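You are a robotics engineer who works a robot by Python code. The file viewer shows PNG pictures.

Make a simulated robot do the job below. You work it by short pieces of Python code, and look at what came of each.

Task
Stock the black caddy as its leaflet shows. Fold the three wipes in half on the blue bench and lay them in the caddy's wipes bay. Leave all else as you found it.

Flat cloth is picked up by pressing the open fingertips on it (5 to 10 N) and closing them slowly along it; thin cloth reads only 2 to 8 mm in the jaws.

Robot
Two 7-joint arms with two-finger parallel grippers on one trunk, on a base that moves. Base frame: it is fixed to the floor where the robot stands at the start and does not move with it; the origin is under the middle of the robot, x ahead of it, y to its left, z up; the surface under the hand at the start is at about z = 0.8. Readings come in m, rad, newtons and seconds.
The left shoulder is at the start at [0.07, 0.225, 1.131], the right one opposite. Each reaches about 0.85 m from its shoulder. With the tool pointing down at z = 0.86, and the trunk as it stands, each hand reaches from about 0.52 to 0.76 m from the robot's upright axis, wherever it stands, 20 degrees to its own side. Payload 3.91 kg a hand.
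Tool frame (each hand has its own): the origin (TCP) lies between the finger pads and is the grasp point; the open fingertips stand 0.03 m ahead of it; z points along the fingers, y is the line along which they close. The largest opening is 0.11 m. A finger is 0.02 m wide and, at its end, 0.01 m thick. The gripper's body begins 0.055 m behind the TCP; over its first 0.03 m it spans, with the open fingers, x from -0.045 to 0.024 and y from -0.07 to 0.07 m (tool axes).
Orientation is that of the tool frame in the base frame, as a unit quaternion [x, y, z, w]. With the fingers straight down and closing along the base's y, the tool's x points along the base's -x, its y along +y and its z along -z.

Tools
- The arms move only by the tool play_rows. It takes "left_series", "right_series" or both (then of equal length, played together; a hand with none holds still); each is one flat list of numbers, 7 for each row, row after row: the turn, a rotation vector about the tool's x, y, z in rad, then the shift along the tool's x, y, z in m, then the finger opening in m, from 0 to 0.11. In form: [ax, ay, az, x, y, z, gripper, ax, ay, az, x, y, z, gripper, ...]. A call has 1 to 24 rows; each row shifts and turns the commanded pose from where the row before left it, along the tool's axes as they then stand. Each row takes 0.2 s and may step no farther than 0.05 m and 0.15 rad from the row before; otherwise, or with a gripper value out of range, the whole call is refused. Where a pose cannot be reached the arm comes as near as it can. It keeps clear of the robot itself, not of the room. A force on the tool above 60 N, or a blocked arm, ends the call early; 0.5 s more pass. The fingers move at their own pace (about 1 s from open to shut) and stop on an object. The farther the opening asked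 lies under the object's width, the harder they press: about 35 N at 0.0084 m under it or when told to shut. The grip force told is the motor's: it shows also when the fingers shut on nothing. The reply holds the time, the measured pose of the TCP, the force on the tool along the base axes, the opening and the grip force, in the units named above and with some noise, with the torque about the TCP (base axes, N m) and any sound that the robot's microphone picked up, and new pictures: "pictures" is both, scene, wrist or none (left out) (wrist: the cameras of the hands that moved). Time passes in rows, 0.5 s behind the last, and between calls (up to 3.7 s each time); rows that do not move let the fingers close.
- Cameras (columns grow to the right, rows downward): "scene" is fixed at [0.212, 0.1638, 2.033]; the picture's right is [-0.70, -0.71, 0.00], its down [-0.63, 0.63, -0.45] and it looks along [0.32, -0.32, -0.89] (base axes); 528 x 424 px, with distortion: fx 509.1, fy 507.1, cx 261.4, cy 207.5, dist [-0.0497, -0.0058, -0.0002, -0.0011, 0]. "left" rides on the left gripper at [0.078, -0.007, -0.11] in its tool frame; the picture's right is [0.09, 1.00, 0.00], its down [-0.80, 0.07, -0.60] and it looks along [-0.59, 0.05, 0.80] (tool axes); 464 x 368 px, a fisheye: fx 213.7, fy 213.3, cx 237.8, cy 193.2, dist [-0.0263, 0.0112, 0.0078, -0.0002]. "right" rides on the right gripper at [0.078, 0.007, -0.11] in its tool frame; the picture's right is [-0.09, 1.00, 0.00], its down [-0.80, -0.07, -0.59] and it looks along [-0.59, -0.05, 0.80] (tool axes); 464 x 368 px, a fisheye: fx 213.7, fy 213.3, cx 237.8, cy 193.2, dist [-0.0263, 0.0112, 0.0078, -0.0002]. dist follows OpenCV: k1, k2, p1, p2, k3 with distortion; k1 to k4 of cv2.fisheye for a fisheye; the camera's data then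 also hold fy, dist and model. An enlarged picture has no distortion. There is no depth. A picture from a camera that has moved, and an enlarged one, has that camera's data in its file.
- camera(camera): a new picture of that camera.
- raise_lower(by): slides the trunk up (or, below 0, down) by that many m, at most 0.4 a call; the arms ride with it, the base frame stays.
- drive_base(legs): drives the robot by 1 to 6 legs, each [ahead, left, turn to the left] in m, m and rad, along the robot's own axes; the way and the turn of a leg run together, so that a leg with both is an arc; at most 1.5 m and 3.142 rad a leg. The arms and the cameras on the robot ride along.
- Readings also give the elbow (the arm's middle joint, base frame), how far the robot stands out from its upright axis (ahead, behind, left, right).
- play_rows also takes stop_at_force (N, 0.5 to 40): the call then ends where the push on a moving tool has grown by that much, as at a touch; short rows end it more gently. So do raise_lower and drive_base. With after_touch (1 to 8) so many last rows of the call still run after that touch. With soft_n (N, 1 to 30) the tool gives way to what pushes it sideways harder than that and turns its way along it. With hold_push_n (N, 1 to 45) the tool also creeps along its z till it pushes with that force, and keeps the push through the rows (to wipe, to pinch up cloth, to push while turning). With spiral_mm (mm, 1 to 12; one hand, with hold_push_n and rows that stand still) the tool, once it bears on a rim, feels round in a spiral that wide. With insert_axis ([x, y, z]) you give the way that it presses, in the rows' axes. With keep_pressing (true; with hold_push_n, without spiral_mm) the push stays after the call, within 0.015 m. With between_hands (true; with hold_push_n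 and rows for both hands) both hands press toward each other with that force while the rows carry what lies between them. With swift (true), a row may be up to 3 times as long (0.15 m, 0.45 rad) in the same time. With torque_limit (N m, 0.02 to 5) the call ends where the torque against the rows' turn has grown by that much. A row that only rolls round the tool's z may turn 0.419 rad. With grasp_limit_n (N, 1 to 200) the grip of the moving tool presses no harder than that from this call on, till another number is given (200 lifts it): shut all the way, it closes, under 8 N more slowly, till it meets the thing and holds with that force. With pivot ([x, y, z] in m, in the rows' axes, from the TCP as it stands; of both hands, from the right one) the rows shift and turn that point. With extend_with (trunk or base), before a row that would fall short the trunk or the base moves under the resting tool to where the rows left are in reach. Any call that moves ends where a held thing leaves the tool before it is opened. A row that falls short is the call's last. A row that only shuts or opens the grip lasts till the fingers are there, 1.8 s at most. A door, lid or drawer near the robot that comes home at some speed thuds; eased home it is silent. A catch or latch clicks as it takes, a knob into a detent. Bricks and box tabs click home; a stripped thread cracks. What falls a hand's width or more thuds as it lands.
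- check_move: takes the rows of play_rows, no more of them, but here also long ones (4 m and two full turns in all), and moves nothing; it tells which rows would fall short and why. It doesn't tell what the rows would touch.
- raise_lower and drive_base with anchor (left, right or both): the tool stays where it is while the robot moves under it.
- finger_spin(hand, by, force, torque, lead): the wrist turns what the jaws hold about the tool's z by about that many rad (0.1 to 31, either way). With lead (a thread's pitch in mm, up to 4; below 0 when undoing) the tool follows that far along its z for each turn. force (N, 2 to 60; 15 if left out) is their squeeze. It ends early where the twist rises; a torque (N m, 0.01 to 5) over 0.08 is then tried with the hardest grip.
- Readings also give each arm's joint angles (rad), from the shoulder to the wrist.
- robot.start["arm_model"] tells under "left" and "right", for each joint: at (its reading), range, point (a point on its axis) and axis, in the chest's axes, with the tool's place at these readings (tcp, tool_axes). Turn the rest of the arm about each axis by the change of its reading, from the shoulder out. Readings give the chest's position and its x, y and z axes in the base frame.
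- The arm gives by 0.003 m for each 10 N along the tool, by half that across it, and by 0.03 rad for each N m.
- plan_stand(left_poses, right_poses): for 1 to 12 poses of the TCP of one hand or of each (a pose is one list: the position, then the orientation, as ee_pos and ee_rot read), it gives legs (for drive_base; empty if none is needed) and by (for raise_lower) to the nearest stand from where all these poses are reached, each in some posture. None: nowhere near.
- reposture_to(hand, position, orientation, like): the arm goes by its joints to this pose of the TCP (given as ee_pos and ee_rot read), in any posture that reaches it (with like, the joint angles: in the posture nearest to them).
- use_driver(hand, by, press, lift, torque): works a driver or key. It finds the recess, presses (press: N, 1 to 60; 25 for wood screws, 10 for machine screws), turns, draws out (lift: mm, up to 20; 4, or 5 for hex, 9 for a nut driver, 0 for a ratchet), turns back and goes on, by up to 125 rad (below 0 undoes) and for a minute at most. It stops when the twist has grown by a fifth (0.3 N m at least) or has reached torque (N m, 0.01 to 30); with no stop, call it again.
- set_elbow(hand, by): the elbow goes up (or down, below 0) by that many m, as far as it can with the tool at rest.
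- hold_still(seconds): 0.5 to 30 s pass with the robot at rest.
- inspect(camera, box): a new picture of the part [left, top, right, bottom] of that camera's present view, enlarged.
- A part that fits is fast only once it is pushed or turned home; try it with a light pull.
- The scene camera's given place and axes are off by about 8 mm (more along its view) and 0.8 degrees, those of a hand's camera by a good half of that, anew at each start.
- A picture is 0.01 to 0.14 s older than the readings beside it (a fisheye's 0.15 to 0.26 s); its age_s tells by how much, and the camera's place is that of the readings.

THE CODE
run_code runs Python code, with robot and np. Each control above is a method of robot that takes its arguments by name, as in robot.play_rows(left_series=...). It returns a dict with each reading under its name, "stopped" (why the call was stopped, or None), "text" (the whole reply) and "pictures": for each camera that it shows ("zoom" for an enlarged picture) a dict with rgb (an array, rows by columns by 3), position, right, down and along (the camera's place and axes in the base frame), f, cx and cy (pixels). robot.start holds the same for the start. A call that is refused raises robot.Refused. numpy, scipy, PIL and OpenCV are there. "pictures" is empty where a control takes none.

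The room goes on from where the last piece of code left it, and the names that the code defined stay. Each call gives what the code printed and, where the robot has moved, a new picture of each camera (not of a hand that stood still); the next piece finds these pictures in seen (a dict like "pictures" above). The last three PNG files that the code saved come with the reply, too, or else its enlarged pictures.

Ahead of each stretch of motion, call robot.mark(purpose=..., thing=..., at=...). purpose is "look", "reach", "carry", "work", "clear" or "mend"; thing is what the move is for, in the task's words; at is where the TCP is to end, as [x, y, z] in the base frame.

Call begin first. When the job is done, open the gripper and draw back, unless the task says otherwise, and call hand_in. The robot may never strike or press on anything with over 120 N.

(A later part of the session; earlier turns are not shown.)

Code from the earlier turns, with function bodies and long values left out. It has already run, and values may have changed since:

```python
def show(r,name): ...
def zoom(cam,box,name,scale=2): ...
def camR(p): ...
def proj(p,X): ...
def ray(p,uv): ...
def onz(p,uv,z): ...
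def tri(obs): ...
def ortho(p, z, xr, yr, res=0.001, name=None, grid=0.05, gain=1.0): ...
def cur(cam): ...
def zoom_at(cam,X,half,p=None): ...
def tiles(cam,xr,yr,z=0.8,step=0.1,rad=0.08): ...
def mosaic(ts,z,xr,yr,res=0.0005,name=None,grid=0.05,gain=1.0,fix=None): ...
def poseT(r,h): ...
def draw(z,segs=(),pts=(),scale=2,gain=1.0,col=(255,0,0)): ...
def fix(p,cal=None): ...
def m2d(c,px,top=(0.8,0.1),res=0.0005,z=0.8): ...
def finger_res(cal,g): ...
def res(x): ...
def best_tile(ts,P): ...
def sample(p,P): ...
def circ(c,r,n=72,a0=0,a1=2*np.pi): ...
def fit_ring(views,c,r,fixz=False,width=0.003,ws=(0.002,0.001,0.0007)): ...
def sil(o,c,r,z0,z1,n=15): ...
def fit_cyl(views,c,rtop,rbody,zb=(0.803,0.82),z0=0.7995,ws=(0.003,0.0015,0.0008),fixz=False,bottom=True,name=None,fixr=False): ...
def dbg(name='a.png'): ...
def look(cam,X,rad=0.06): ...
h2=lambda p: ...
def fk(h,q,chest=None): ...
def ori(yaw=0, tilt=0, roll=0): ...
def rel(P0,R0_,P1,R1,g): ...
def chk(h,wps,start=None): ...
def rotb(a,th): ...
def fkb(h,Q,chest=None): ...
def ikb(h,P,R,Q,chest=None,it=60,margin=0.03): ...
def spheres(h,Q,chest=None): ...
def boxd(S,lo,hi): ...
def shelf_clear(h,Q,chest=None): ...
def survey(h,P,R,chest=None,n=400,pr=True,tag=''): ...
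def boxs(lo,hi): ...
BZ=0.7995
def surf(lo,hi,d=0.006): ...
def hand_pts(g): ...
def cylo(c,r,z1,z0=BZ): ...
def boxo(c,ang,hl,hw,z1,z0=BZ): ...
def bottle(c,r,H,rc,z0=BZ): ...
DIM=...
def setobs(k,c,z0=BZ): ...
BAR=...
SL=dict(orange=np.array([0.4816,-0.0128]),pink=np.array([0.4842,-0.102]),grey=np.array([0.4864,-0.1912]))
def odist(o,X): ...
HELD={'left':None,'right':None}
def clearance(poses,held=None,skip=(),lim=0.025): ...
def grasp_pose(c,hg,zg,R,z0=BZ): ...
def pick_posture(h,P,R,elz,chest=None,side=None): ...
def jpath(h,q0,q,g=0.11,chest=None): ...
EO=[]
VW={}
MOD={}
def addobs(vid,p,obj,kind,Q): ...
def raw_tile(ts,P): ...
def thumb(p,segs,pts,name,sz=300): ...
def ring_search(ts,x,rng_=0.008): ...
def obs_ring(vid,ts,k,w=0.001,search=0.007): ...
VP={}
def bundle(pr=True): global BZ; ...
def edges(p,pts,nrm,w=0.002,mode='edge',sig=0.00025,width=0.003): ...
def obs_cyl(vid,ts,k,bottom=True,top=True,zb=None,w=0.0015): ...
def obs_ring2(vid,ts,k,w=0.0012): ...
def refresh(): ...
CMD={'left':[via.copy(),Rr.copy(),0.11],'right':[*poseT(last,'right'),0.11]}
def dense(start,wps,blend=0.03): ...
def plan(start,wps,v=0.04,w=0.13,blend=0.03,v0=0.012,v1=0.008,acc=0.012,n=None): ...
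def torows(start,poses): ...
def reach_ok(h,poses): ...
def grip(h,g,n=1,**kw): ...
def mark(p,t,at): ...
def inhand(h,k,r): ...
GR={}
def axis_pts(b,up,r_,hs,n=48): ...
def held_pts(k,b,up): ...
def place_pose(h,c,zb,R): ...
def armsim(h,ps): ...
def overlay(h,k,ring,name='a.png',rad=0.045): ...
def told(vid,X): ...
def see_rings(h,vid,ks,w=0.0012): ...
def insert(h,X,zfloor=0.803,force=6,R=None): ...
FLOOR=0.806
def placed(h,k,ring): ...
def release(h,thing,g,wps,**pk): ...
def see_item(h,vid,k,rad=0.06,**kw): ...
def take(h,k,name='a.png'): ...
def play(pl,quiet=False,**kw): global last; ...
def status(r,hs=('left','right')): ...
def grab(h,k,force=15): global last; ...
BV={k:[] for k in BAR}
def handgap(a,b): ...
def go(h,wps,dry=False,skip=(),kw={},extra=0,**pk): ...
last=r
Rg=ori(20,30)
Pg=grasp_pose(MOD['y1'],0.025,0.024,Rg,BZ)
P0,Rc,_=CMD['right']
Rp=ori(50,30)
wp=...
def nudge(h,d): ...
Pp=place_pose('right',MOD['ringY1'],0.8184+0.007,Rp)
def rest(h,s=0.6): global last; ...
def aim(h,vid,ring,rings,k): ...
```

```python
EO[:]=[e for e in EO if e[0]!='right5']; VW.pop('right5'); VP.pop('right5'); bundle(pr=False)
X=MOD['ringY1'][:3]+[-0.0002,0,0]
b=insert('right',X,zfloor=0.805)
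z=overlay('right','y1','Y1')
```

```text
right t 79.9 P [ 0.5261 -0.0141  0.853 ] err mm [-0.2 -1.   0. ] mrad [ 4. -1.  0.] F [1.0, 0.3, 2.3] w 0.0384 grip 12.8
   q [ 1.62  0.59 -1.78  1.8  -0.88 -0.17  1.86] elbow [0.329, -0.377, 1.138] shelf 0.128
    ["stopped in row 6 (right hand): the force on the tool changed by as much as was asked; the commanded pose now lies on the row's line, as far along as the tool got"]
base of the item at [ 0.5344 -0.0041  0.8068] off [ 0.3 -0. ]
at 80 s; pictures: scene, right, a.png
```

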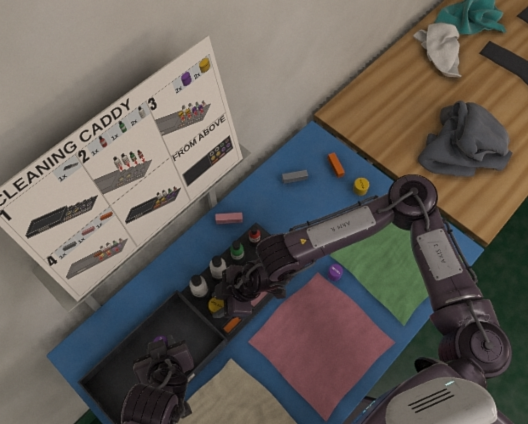

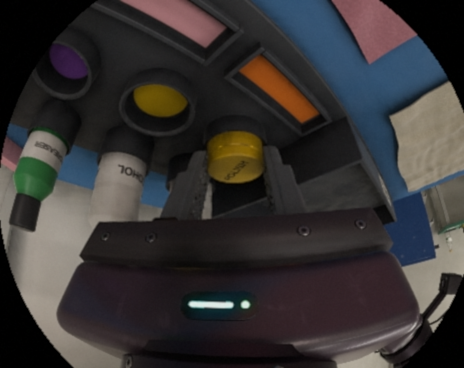

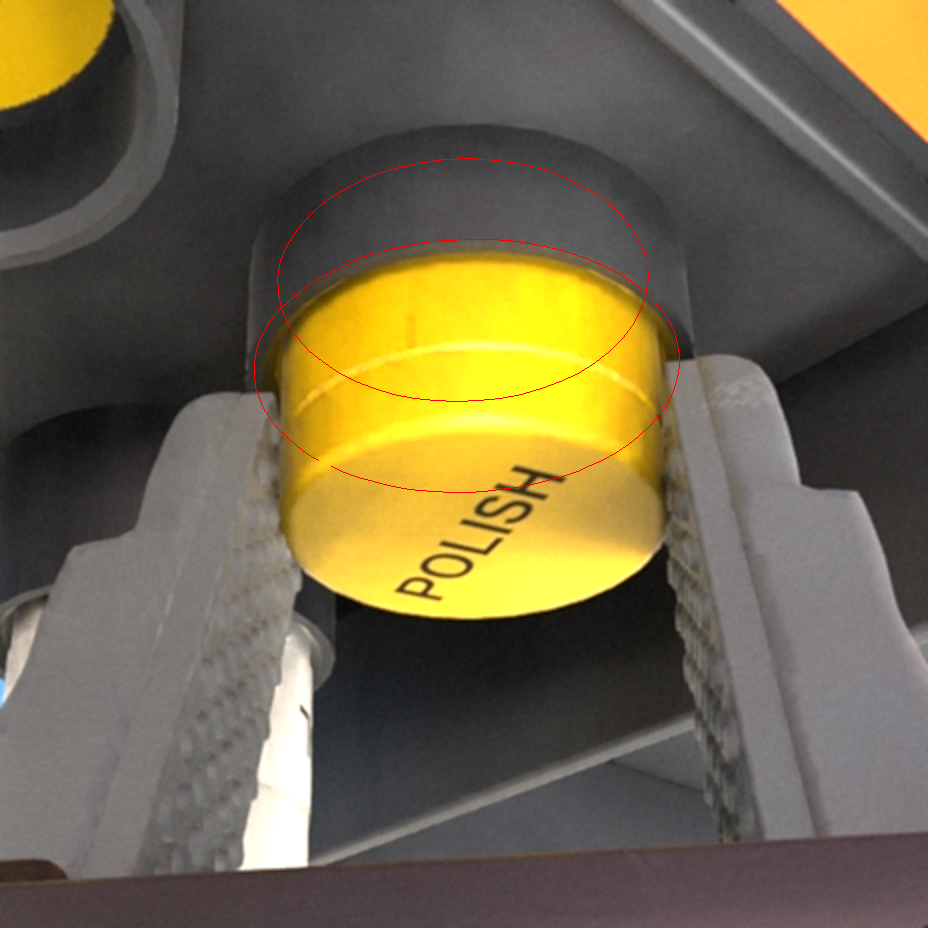

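```python
FLOOR=0.8068
placed('right','y1','Y1'); refresh()
P0,Rc,_=CMD['right']; back=P0-0.04*Rc[:,2]+[-0.006,0,0]
save=list(CMD['right']); CMD['right'][2]=0.05
for yaw in (-10,10):
    Rg=ori(yaw,30); Pg=grasp_pose(MOD['y2'],0.025,0.024,Rg,BZ)
    wp=[(back,Rc,0.05,0.0),(np.array([0.485,-0.2,0.905]),ori(35,30),0.055,0.1),(Pg+[-0.028,0.015,0.058],Rg,0.06,0.04),(Pg,Rg,0.06)]
    ps=go('right',wp,dry=True); print(armsim('right',ps)[-8:].round(2))
CMD['right']=save
```

```text
right 18 rows; every row is in reach {('hand', 'ringW1'): (0.0121, 0), ('hand', 'ringY1'): (0.007, 0), ('hand', 'ringY2'): (0.0185, 1), ('hand', 'slotorange'): (0.0166, 0), ('hand', 'bay'): (0.0062, 0), ('hand', 'w1'): (0.0158, 0), ('hand', 'w2'): (0.0136, 0), ('hand', 'y1'): (0.0035, 1), ('hand', 'y2'): (0.0082, 54), ('hand', 'bench'): (0.0163, 59)} other hand 0.071
   sim: shelf 0.131 err 0.0 end q [ 1.69  1.58 -1.87  1.73 -0.89 -0.18  1.84] elbow z min 1.13
   sim: shelf 0.131 err 0.0 end q [ 1.69  1.58 -1.87  1.73 -0.89 -0.18  1.84] elbow z min 1.13
[[ 1.78  1.58 -1.76  2.07 -1.09 -0.16  1.88]
 [ 1.78  1.62 -1.76  2.02 -1.1  -0.17  1.88]
 [ 1.79  1.66 -1.75  1.97 -1.11 -0.18  1.89]
 [ 1.78  1.67 -1.76  1.9  -1.1  -0.2   1.9 ]
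 [ 1.75  1.65 -1.8   1.83 -1.03 -0.19  1.87]
 [ 1.72  1.62 -1.83  1.78 -0.96 -0.19  1.85]
 [ 1.7   1.6  -1.86  1.75 -0.92 -0.18  1.84]
 [ 1.69  1.58 -1.87  1.73 -0.89 -0.18  1.84]]
right 18 rows; every row is in reach {('hand', 'ringW1'): (0.0121, 0), ('hand', 'ringY1'): (0.007, 0), ('hand', 'ringY2'): (0.0185, 1), ('hand', 'slotorange'): (0.0166, 0), ('hand', 'bay'): (0.0062, 0), ('hand', 'w1'): (0.0158, 0), ('hand', 'w2'): (0.0136, 0), ('hand', 'y1'): (0.0035, 1), ('hand', 'y2'): (0.0061, 54), ('hand', 'bench'): (0.0163, 59)} other hand 0.071
   sim: shelf 0.131 err 0.0 end q [ 1.69  1.59 -1.87  1.63 -0.88  0.06  1.44] elbow z min 1.12
   sim: shelf 0.131 err 0.0 end q [ 1.69  1.59 -1.87  1.63 -0.88  0.06  1.44] elbow z min 1.12
[[ 1.78  1.59 -1.76  2.02 -1.06 -0.03  1.63]
 [ 1.78  1.64 -1.76  1.96 -1.07 -0.01  1.58]
 [ 1.79  1.68 -1.75  1.88 -1.08  0.01  1.54]
 [ 1.78  1.69 -1.76  1.81 -1.07  0.02  1.5 ]
 [ 1.75  1.67 -1.8   1.73 -1.01  0.04  1.46]
 [ 1.73  1.63 -1.83  1.68 -0.94  0.05  1.45]
 [ 1.71  1.61 -1.86  1.64 -0.9   0.06  1.45]
 [ 1.69  1.59 -1.87  1.63 -0.88  0.06  1.44]]
at 80 s; pictures: scene
```

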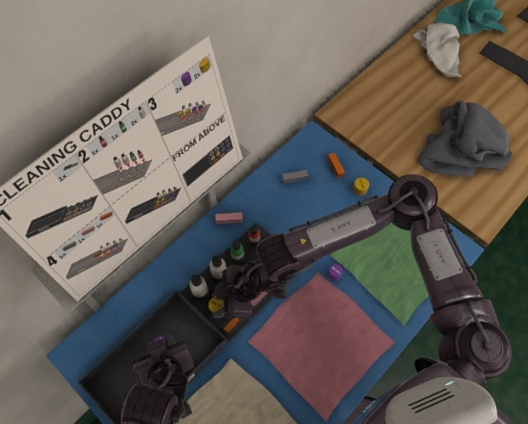

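```python
back=P0-0.04*Rc[:,2]
release('right','yellow tin',0.05,[(back,Rc,0.05)],v1=0.03)
Rg=ori(0,30); Pg=grasp_pose(MOD['y2'],0.025,0.024,Rg,BZ)
wp=[(np.array([0.485,-0.12,0.905]),ori(42,30),0.054,0.1),(Pg+[-0.028,0.004,0.06],Rg,0.06,0.04),(Pg,Rg,0.06)]
ps=go('right',wp,dry=True)
mark('reach','second yellow tin',Pg)
r=go('right',wp,v0=0.02,extra=1)
grab('right','y2')
for k in ['grey','orange']: BV[k].append(look('right',[*BAR[k][:2],0.81],0.05))
P0,Rc,_=CMD['right']; Rp=ori(30,30)
Pp=place_pose('right',MOD['ringY2'],0.8184+0.007,Rp)
wp=[(P0+[-0.002,0.006,0.035],Rc,0,0.03),(np.array([0.49,-0.28,P0[2]+0.055]),ori(15,30),0,0.1),(Pp+[-0.018,-0.035,0.02],Rp,0,0.03),(Pp,Rp,0)]
ps=go('right',wp,dry=True)
print('seated',clearance([(place_pose('right',MOD['ringY2'],FLOOR,Rp),Rp,0.05)],lim=0.02))
```

```text
right t 81.6 P [ 0.5133 -0.0297  0.8879] err mm [-0.1 -1.3  0.3] mrad [3. 0. 2.] F [-0.7, 0.4, 1.3] w 0.0504 grip 0.0
   q [ 1.67  0.67 -1.73  1.9  -0.96 -0.13  1.9 ] elbow [0.317, -0.395, 1.152] shelf 0.139
right 17 rows; every row is in reach {('hand', 'y2'): (0.0093, 55), ('hand', 'bench'): (0.0163, 59)} other hand 0.089
   sim: shelf 0.143 err 0.0 end q [ 1.68  1.6  -1.86  1.69 -0.87 -0.06  1.64] elbow z min 1.12
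right t 86.3 P [ 0.4957 -0.5124  0.8472] err mm [-0.6 -0.7  0.4] mrad [ 7. -0. -2.] F [-1.7, -2.1, 0.8] w 0.0602 grip 0.0
   q [ 1.56  1.61 -1.72  1.71 -0.88 -0.06  1.65] elbow [0.078, -0.526, 1.125] shelf 0.333
right t 88.1 P [ 0.4958 -0.5125  0.8469] err mm [-0.5 -0.8  0.1] mrad [ 7.  2. -2.] F [-1.3, -0.6, 0.0] w 0.0384 grip 12.8
   q [ 1.56  1.61 -1.72  1.71 -0.88 -0.06  1.65] elbow [0.079, -0.526, 1.125] shelf 0.332
off-centre before grip 0.51
side edges mm 0.1 -0.5 near bottom edge (out +) mm -0.15
off-centre before grip 0.4
in-hand from pose before [0.0122 0.     0.0463] after [0.0121 0.     0.046 ]
right 15 rows; every row is in reach {('hand', 'bench'): (0.0196, 0), ('load', 'bench'): (0.0045, 0), ('load', 'ringY2'): (0.0069, 59), ('load', 'ringP1'): (0.0187, 52), ('load', 'ringW2'): (0.0175, 59), ('hand', 'y1'): (0.0191, 59)} other hand 0.104
   sim: shelf 0.142 err 0.0 end q [ 1.57  0.73 -1.66  1.91 -1.06 -0.33  2.15] elbow z min 1.13
seated {('hand', 'ringW2'): (0.0194, 0), ('hand', 'ringY1'): (0.0136, 0), ('hand', 'ringY2'): (0.0038, 0), ('hand', 'ringP1'): (0.0125, 0), ('hand', 'y1'): (0.009, 0)}
at 88 s; pictures: scene, right, a.png
```

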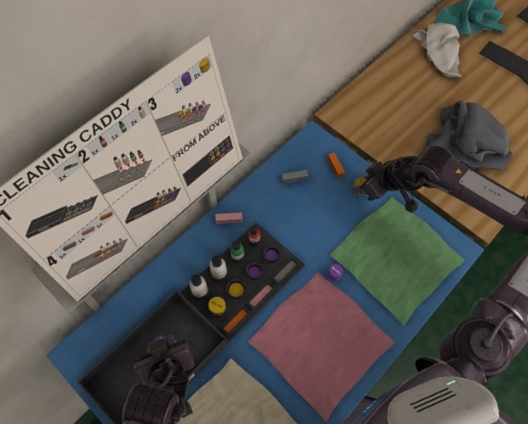

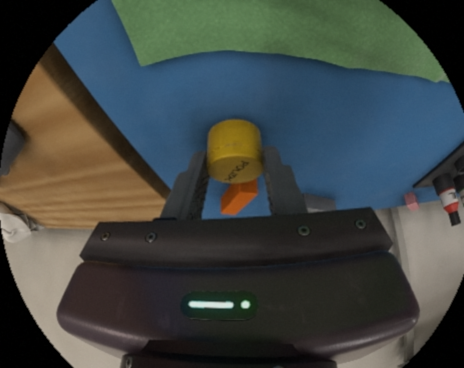

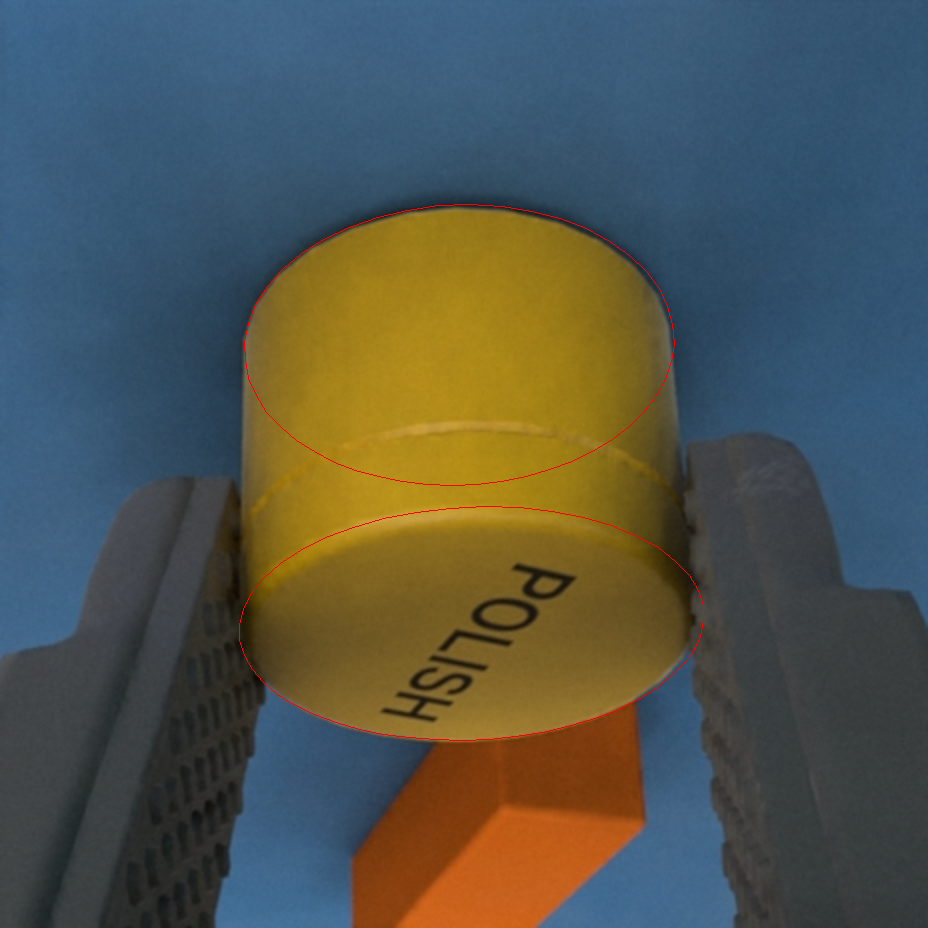

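```python
SV={k:[look('scene',[*SL[k],0.812],0.06)] for k in SL}
BS={k:look('scene',[*BAR[k][:2],0.81],0.06) for k in BAR}
nudge('right',-0.0002)
mark('carry','second yellow tin',place_pose('right',MOD['ringY2'],FLOOR,Rp))
r=go('right',wp); rest('right')
X=aim('right','right6','Y2',['P1'],'y2')
for k in ['orange','pink']: SV[k].append(look('right',[*SL[k],0.812],0.05))
```

```text
right t 89.7 P [ 0.4913 -0.3818  0.8929] err mm [-0.6 -0.   0.1] mrad [2. 0. 2.] F [-1.4, -1.8, 1.4] w 0.0226 grip 0.0
   q [ 1.57  1.54 -1.58  2.01 -1.06 -0.17  1.86] elbow [0.099, -0.524, 1.128] shelf 0.243
    ['stopped in row 5 (right hand): the held thing left the tool; the commanded pose is now the measured one']
right t 90.3 P [ 0.4922 -0.3815  0.893 ] err mm [0.3 0.3 0.2] mrad [2. 3. 2.] F [-1.9, -1.7, 0.5] w 0.0106 grip 0.0
   q [ 1.57  1.54 -1.58  2.01 -1.06 -0.17  1.86] elbow [0.1, -0.524, 1.128] shelf 0.242
P1 [1.8 2.3 0.4]; view corr [ 0.9 -0.2 -1.  -0.1 -0.4  0. ] ring [ 0.5364 -0.0687  0.8193] to go mm [ 31.81 310.83 -27.92] axis [0.0001 0.0043 1.    ]
at 90 s; pictures: scene, right, b.png, a.png
```

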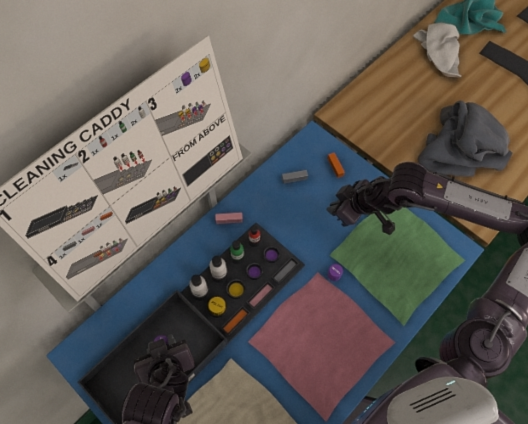

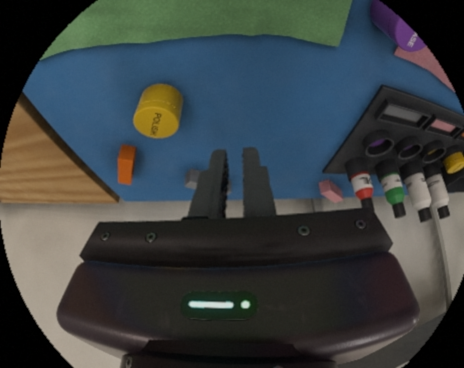

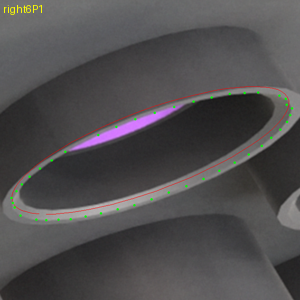

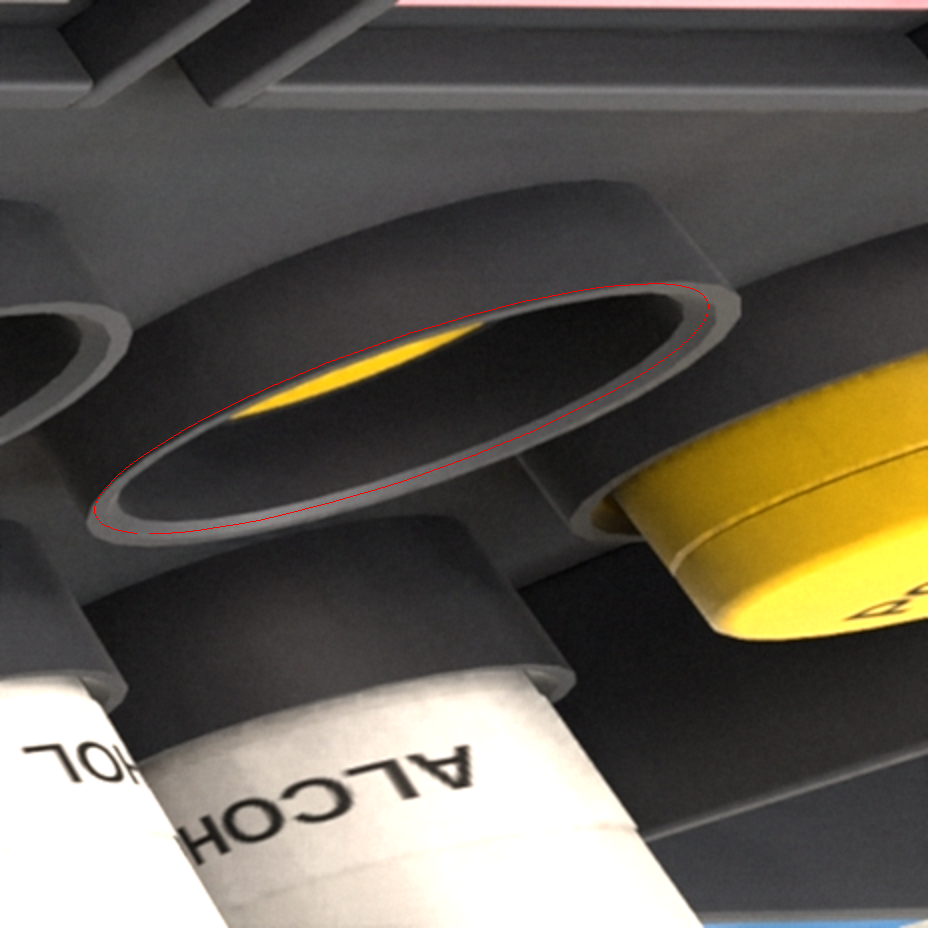

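```python
EO[:]=[e for e in EO if e[0]!='right6']; VW.pop('right6'); VP.pop('right6'); bundle(pr=False)
for k in ['orange','pink']: SV[k].pop()
HELD['right']=None; P,R=poseT(last,'right'); CMD['right']=[P,R,0.0]
p=cur('right'); p['cam']='right'; c0=onz(fix(p),[(156,121)],BZ+0.030)[0]; print(c0)
z=look('right',c0-[0,0,0.012],0.04)
x,e=fit_cyl([[z]],c0,0.0197,0.0202,zb=(0.804,0.825),z0=BZ,fixz=True,fixr=True,ws=(0.004,0.002,0.001),name='y2'); print(x,e)
MOD['y2b']=x.copy(); DIM['y2b']=DIM['y2']; setobs('y2b',x,BZ)
for i in range(2): obs_cyl('right7',[z],'y2b')
draw(fix(z),[circ([x[0],x[1],BZ],x[4])[0],circ(x[:3],x[3])[0]],gain=1.5).save('a.png'); dbg('b.png')
zoom('scene',[290,130,400,240],'c.png')
```

```text
[ 0.5    -0.4434  0.831 ]
[ 0.5035 -0.4445  0.831   0.0197  0.0198] 0.09115834236367651
at 90 s; pictures: a.png, b.png, c.png
```

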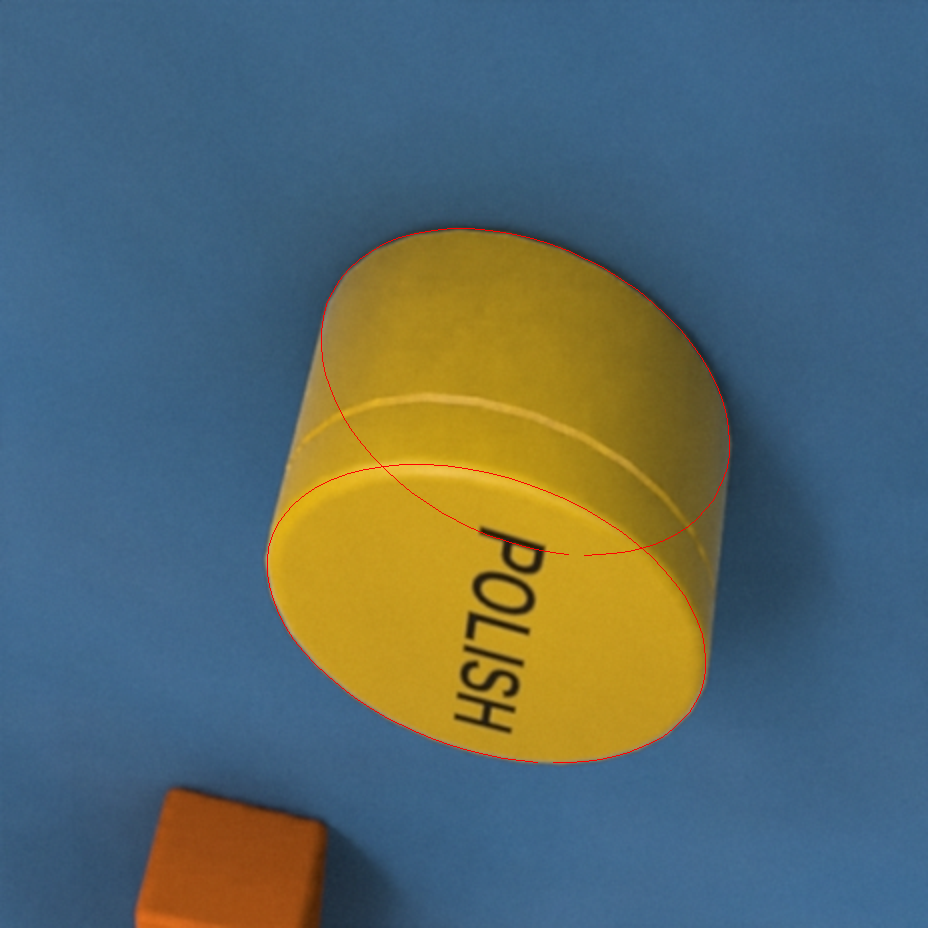

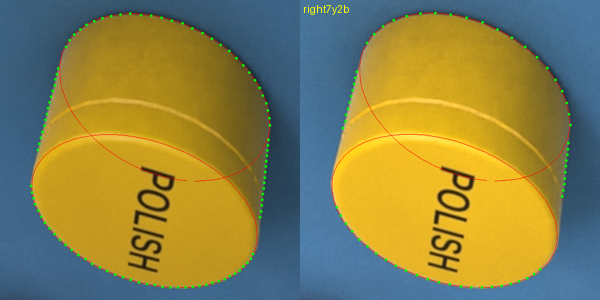

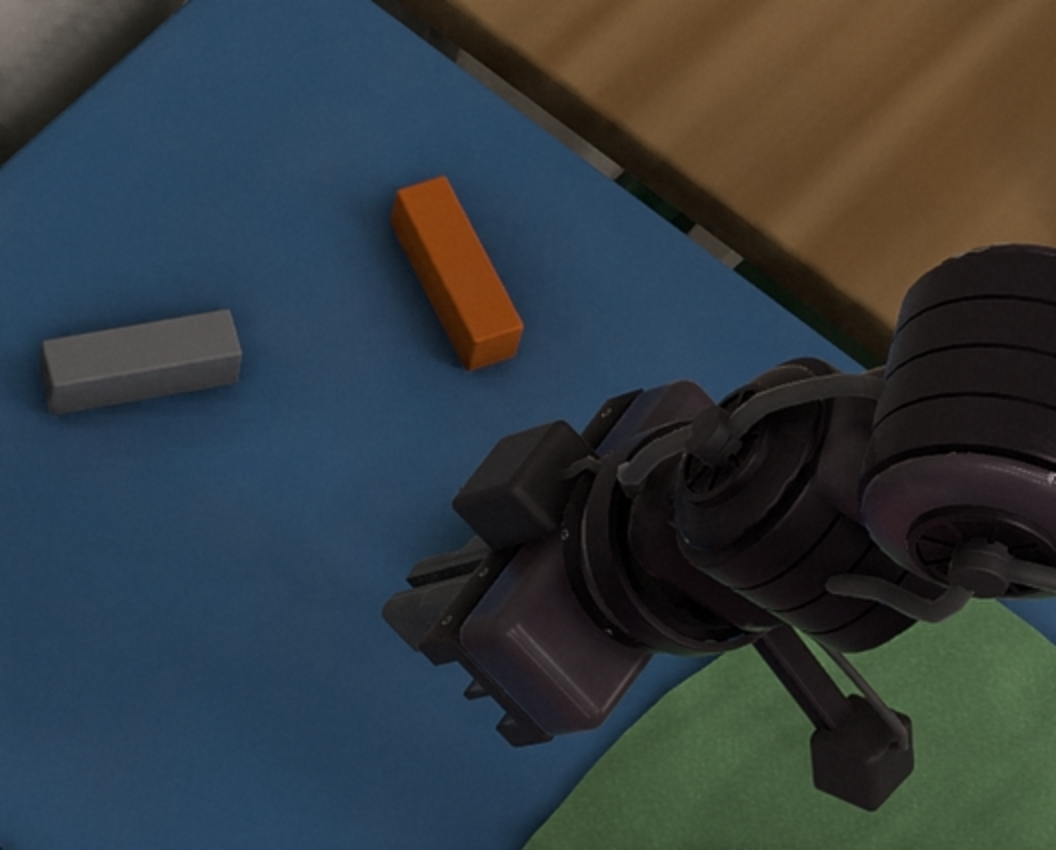

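```python
for k in ['grey','orange']: BV[k].append(look('right',[*BAR[k][:2],0.81],0.05))
MOD['y2b'][4]=0.0201; bundle(pr=False); print(MOD['y2b'])
Rg=ori(8,23); Pg=grasp_pose(MOD['y2b'],0.024,0.022,Rg,BZ)
wp=[(Pg+[-0.016,0.004,0.05],Rg,0.064,0.02),(Pg,Rg,0.06)]
CMD['right'][2]=0.02
ps=go('right',wp,dry=True,v=0.02)
Rp=ori(30,23); Pq=grasp_pose(MOD['ringY2'],0.024,0.022,Rp,FLOOR); print(clearance([(Pq,Rp,0.05)],lim=0.02)); armsim('right',[(Pq+[0,0,0.02],Rp,0)]*3); print([round(p[2],3) for p in ps],[round(p[0][2],3) for p in ps])
```

```text
[ 0.5036 -0.4446  0.8311  0.0195  0.0199]
right 7 rows; every row is in reach {('hand', 'y2b'): (0.0088, 45), ('hand', 'bench'): (0.0142, 59)} other hand 0.413
   sim: shelf 0.247 err 0.0 end q [ 1.51  1.48 -1.64  1.75 -1.05 -0.07  1.67] elbow z min 1.12
{('hand', 'ringW2'): (0.0178, 0), ('hand', 'ringY1'): (0.01, 0), ('hand', 'ringY2'): (0.0021, 0), ('hand', 'ringP1'): (0.0121, 0), ('hand', 'slotorange'): (0.0193, 0), ('hand', 'y1'): (0.0081, 0)}
   sim: shelf 0.118 err 0.0 end q [ 1.56  0.64 -1.6   1.8  -1.21 -0.25  2.16] elbow z min 1.13
[0.031, 0.044, 0.058, 0.063, 0.061, 0.061, 0.06] [np.float64(0.894), np.float64(0.894), np.float64(0.893), np.float64(0.88), np.float64(0.863), np.float64(0.852), np.float64(0.845)]
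at 90 s; pictures: scene, 504_zoom.png, 506_zoom.png
```

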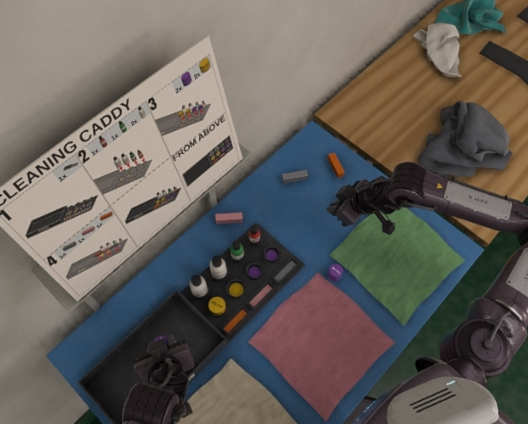

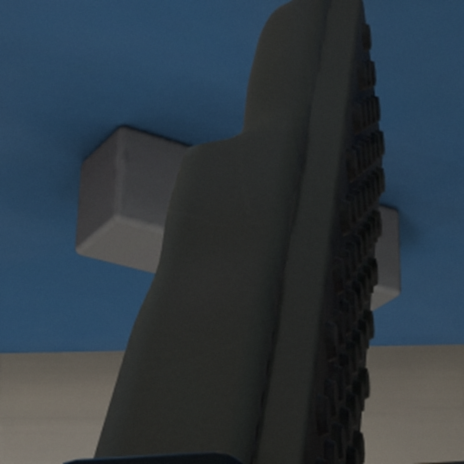

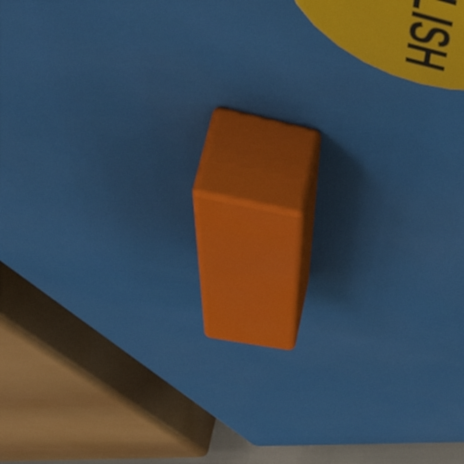

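```python
CMD['right'][2]=0.062
wp=[(Pg+[-0.016,0.004,0.05],Rg,0.062,0.02),(Pg,Rg,0.062)]
mark('mend','second yellow tin',Pg)
r=go('right',wp,v=0.013,extra=1)
grab('right','y2b',force=30)
P0,Rc,_=CMD['right']
Pp=place_pose('right',MOD['ringY2'],0.8184+0.007,Rp)
wp=[(P0+[-0.002,0.006,0.032],Rc,0,0.03),(np.array([0.49,-0.26,P0[2]+0.048]),ori(18,23),0,0.1),(Pp+[-0.018,-0.035,0.02],Rp,0,0.03),(Pp,Rp,0)]
ps=go('right',wp,dry=True,v=0.03)
```

```text
right t 92.7 P [ 0.4952 -0.4461  0.8453] err mm [ 0.1 -0.3  0. ] mrad [ 2. -2.  2.] F [-1.5, -1.1, 2.2] w 0.0618 grip 0.0
   q [ 1.48  1.5  -1.6   1.77 -1.05 -0.08  1.68] elbow [0.112, -0.523, 1.124] shelf 0.274
right t 93.9 P [ 0.4947 -0.4461  0.8452] err mm [-0.4 -0.3 -0.1] mrad [ 0. -2. -1.] F [-1.6, -0.1, 2.3] w 0.038 grip 27.5
   q [ 1.48  1.5  -1.6   1.77 -1.05 -0.08  1.68] elbow [0.111, -0.523, 1.124] shelf 0.274
off-centre before grip 0.27
side edges mm -0.3 -0.4 near bottom edge (out +) mm -0.55
off-centre before grip 0.25
in-hand from pose before [0.0096 0.     0.0441] after [0.0091 0.     0.0442]
right 16 rows; every row is in reach {('hand', 'bench'): (0.0177, 0), ('load', 'bench'): (0.0049, 0), ('load', 'ringY2'): (0.007, 59), ('load', 'ringP1'): (0.0186, 52), ('load', 'ringW2'): (0.0175, 59), ('hand', 'y1'): (0.016, 59), ('hand', 'ringY2'): (0.0198, 59)} other hand 0.096
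   sim: shelf 0.118 err 0.0 end q [ 1.54  0.64 -1.57  1.79 -1.22 -0.26  2.15] elbow z min 1.12
at 94 s; pictures: scene, right, a.png
```

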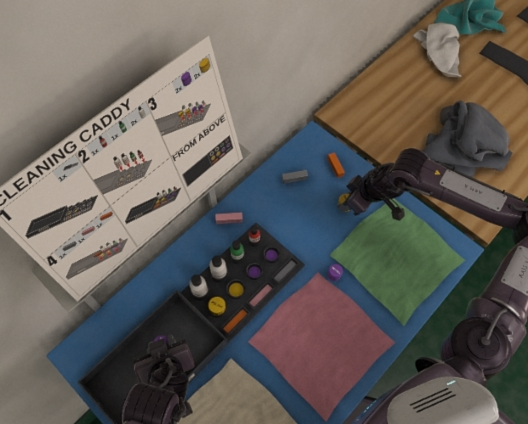

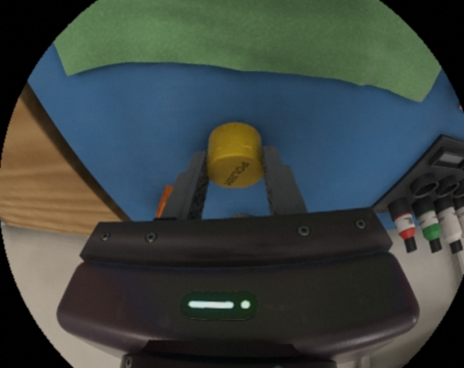

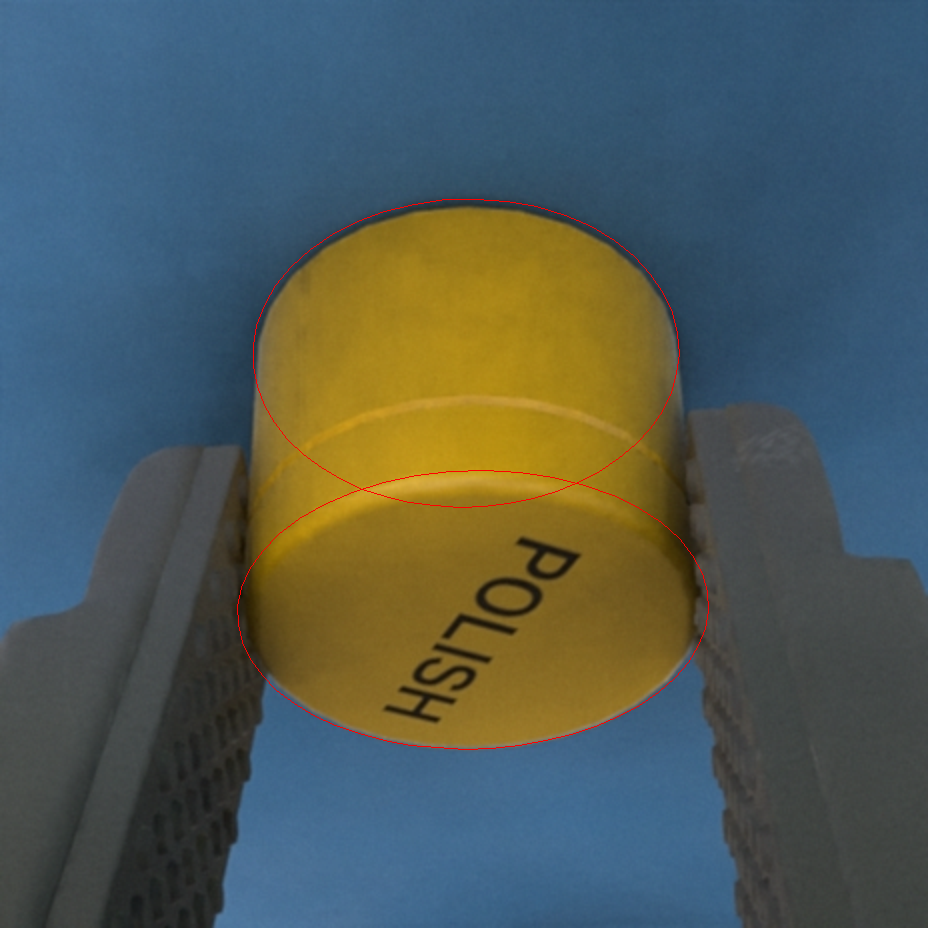

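```python
nudge('right',-0.0003)
mark('carry','second yellow tin',place_pose('right',MOD['ringY2'],FLOOR,Rp))
r=go('right',wp,v=0.03,acc=0.008,v0=0.008)
if not r['stopped']:
    rest('right')
    X=aim('right','right8','Y2',['P1'],'y2b')
    for k in ['orange','pink']: SV[k].append(look('right',[*SL[k],0.812],0.05))
```

```text
right t 95.8 P [ 0.4905 -0.305   0.8889] err mm [-1.1  0.   0.3] mrad [-4. -1. -0.] F [0.1, -2.5, 0.7] w 0.0144 grip 0.0
   q [ 1.58  1.32 -1.56  2.02 -1.22 -0.16  1.98] elbow [0.164, -0.5101, 1.129] shelf 0.190
    ['stopped in row 7 (right hand): the held thing left the tool; the commanded pose is now the measured one']
at 96 s; pictures: scene, right
```

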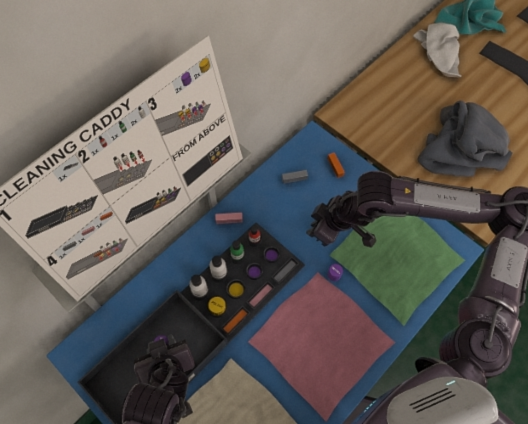

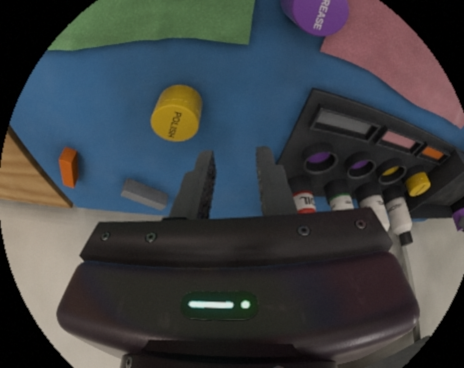

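```python
print(r['text'])
rest('right')
HELD['right']=None; P,R=poseT(last,'right'); CMD['right']=[P,R,0.0]
p=cur('right'); p['cam']='right'; c0=onz(fix(p),[(175,122)],BZ+0.030)[0]; print(c0)
z=look('right',c0-[0,0,0.012],0.04)
x,e=fit_cyl([[z]],c0,0.0197,0.0202,zb=(0.804,0.825),z0=BZ,fixz=True,fixr=True,ws=(0.005,0.003,0.002,0.001)); print(x,e)
MOD['y2c']=x.copy(); DIM['y2c']=DIM['y2']; setobs('y2c',x,BZ)
draw(fix(z),[circ([x[0],x[1],BZ],x[4])[0],circ(x[:3],x[3])[0]],gain=1.5).save('a.png')
zz=look('right',P+R@np.array([0,0,0.01]),0.04); draw(zz,gain=2).save('b.png')
```

```text
time: 95.8
left_ee_pos: [0.5239, 0.1554, 0.9152]
left_ee_rot: [0.181, 0.928, -0.062, 0.319]
left_wrist_force: [0.0, -2.1, -0.9]
left_ft_torque: [-0.09, 0.01, 0.19]
left_gripper_width: 0.0328
left_finger_force: 12.5
left_joint angles: [1.398, 1.038, -1.361, 2.105, -1.107, -0.435, 2.105]
left_elbow: [0.238, 0.473, 1.103]
right_ee_pos: [0.4905, -0.305, 0.8889]
right_ee_rot: [-0.133, 0.971, 0.025, 0.198]
right_wrist_force: [0.1, -2.5, 0.7]
right_ft_torque: [0.32, 0.16, 0.13]
right_gripper_width: 0.0144
right_finger_force: 0.0
right_joint angles: [1.583, 1.318, -1.557, 2.025, -1.223, -0.157, 1.977]
right_elbow: [0.164, -0.5101, 1.129]
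right joints allow a turn about the tool's z of: [1.047, -4.887]
trunk travel left (down, up): [-0.623, 0.317]
robot x, y, heading: [-0.0016, -0.0006, 0.003]
stands out: [0.56, 0.26, 0.54, 0.58]
chest position: [0.0039, -0.0008, 1.1278]
chest axes: [[1.0, -0.0001, -0.0035], [0.0001, 1.0, 0.0007], [0.0035, -0.0007, 1.0]]
stopped in row 7 (right hand): the held thing left the tool; the commanded pose is now the measured one
right t 96.8 P [ 0.4905 -0.305   0.889 ] err mm [-1.1  0.   0.4] mrad [-2.  1.  0.] F [-1.4, -2.0, 1.4] w 0.0 grip 1.8
   q [ 1.58  1.32 -1.56  2.02 -1.23 -0.16  1.98] elbow [0.165, -0.51, 1.129] shelf 0.189
[ 0.4967 -0.351   0.831 ]
[ 0.5003 -0.3512  0.831   0.0195  0.0198] 0.09445523168464046
at 97 s; pictures: scene, right, a.png, b.png
```

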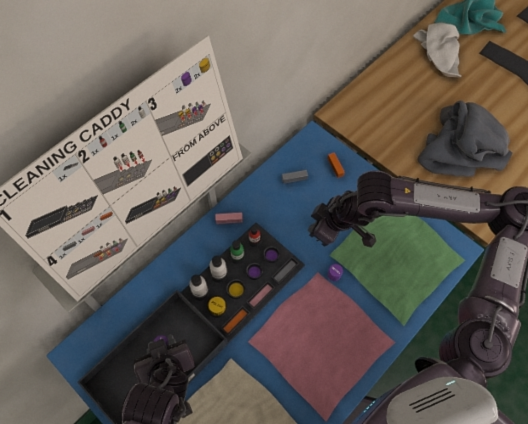

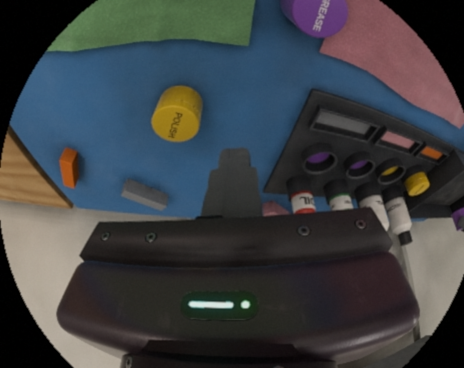

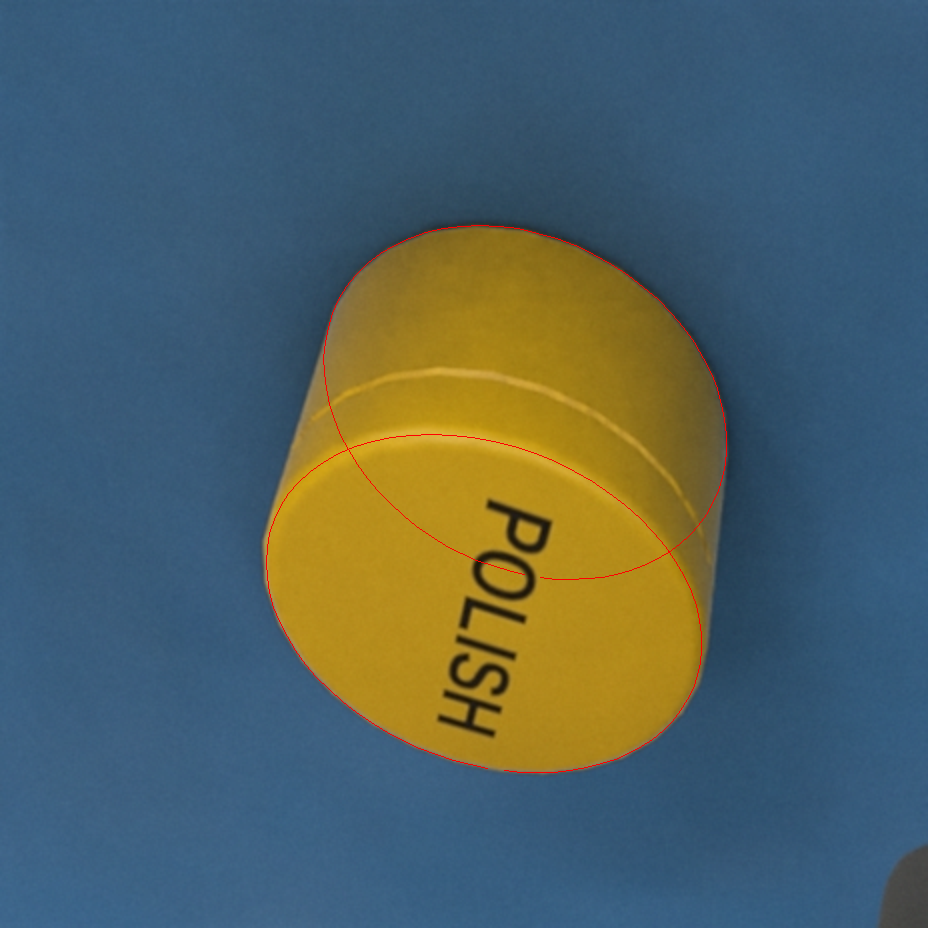

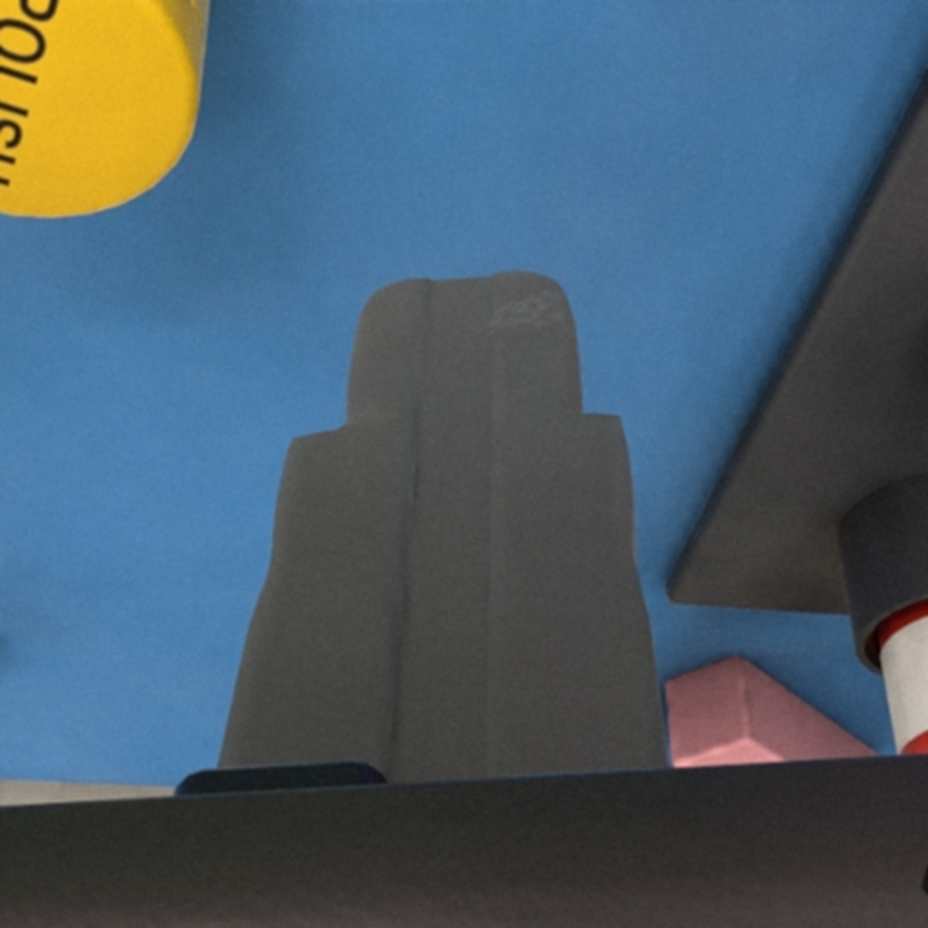

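```python
Rg=ori(18,23); Pg=grasp_pose(MOD['y2c'],0.021,0.020,Rg,BZ)
CMD['right'][2]=0.062
wp=[(Pg+[-0.016,0.0,0.05],Rg,0.062,0.015),(Pg,Rg,0.062)]
ps=go('right',wp,dry=True,v=0.011); print([round(float(p[0][2]),3) for p in ps])
mark('mend','second yellow tin',Pg)
r=go('right',wp,v=0.011,extra=1)
grab('right','y2c',force=30)
P0,Rc,_=CMD['right']
za=look('right',P0+Rc@np.array([0.005,0,0.03]),0.04)
Rp=ori(30,23)
mark('carry','second yellow tin',place_pose('right',MOD['ringY2'],FLOOR,Rp))
r=go('right',[(P0+[0,0.004,0.008],Rc,0)],v=0.005,v0=0.003,extra=5)
zb_=look('right',CMD['right'][0]+Rc@np.array([0.005,0,0.03]),0.04)
P,R=poseT(last,'right')
draw(fix(zb_),[P+s@R.T for s in axis_pts(*GR['right'],0.0202,[0,0.03])],gain=1.5).save('b.png')
```

```text
right 10 rows; every row is in reach {('hand', 'y2c'): (0.0091, 46), ('hand', 'bench'): (0.0094, 59)} other hand 0.331
   sim: shelf 0.193 err 0.0 end q [ 1.49  1.39 -1.63  1.9  -1.05 -0.13  1.72] elbow z min 1.12
[0.889, 0.89, 0.89, 0.89, 0.885, 0.875, 0.866, 0.856, 0.847, 0.84]
right t 99.7 P [ 0.4926 -0.3539  0.8397] err mm [-0.2 -0.3 -0.7] mrad [-6. -1. -4.] F [-0.4, -0.6, 0.3] w 0.062 grip 0.1
   q [ 1.46  1.4  -1.6   1.92 -1.05 -0.14  1.73] elbow [0.14, -0.517, 1.12] shelf 0.224
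right t 101.2 P [ 0.4924 -0.3546  0.8397] err mm [-0.4 -1.  -0.7] mrad [ 0. -2. -3.] F [-0.8, -0.6, 0.2] w 0.038 grip 27.2
   q [ 1.46  1.4  -1.59  1.92 -1.05 -0.14  1.73] elbow [0.139, -0.518, 1.12] shelf 0.225
off-centre before grip 0.86
side edges mm 0.05 -0.35 near bottom edge (out +) mm -0.1
off-centre before grip 0.48
in-hand from pose before [0.0076 0.     0.0388] after [0.0073 0.     0.0389]
right t 102.7 P [ 0.4928 -0.3503  0.8482] err mm [-0.  -0.7 -0.2] mrad [ 0. -2. -3.] F [-0.8, -1.4, -0.7] w 0.038 grip 27.3
   q [ 1.47  1.4  -1.58  1.93 -1.08 -0.13  1.75] elbow [0.14, -0.517, 1.121] shelf 0.220
at 103 s; pictures: scene, right, a.png, b.png
```

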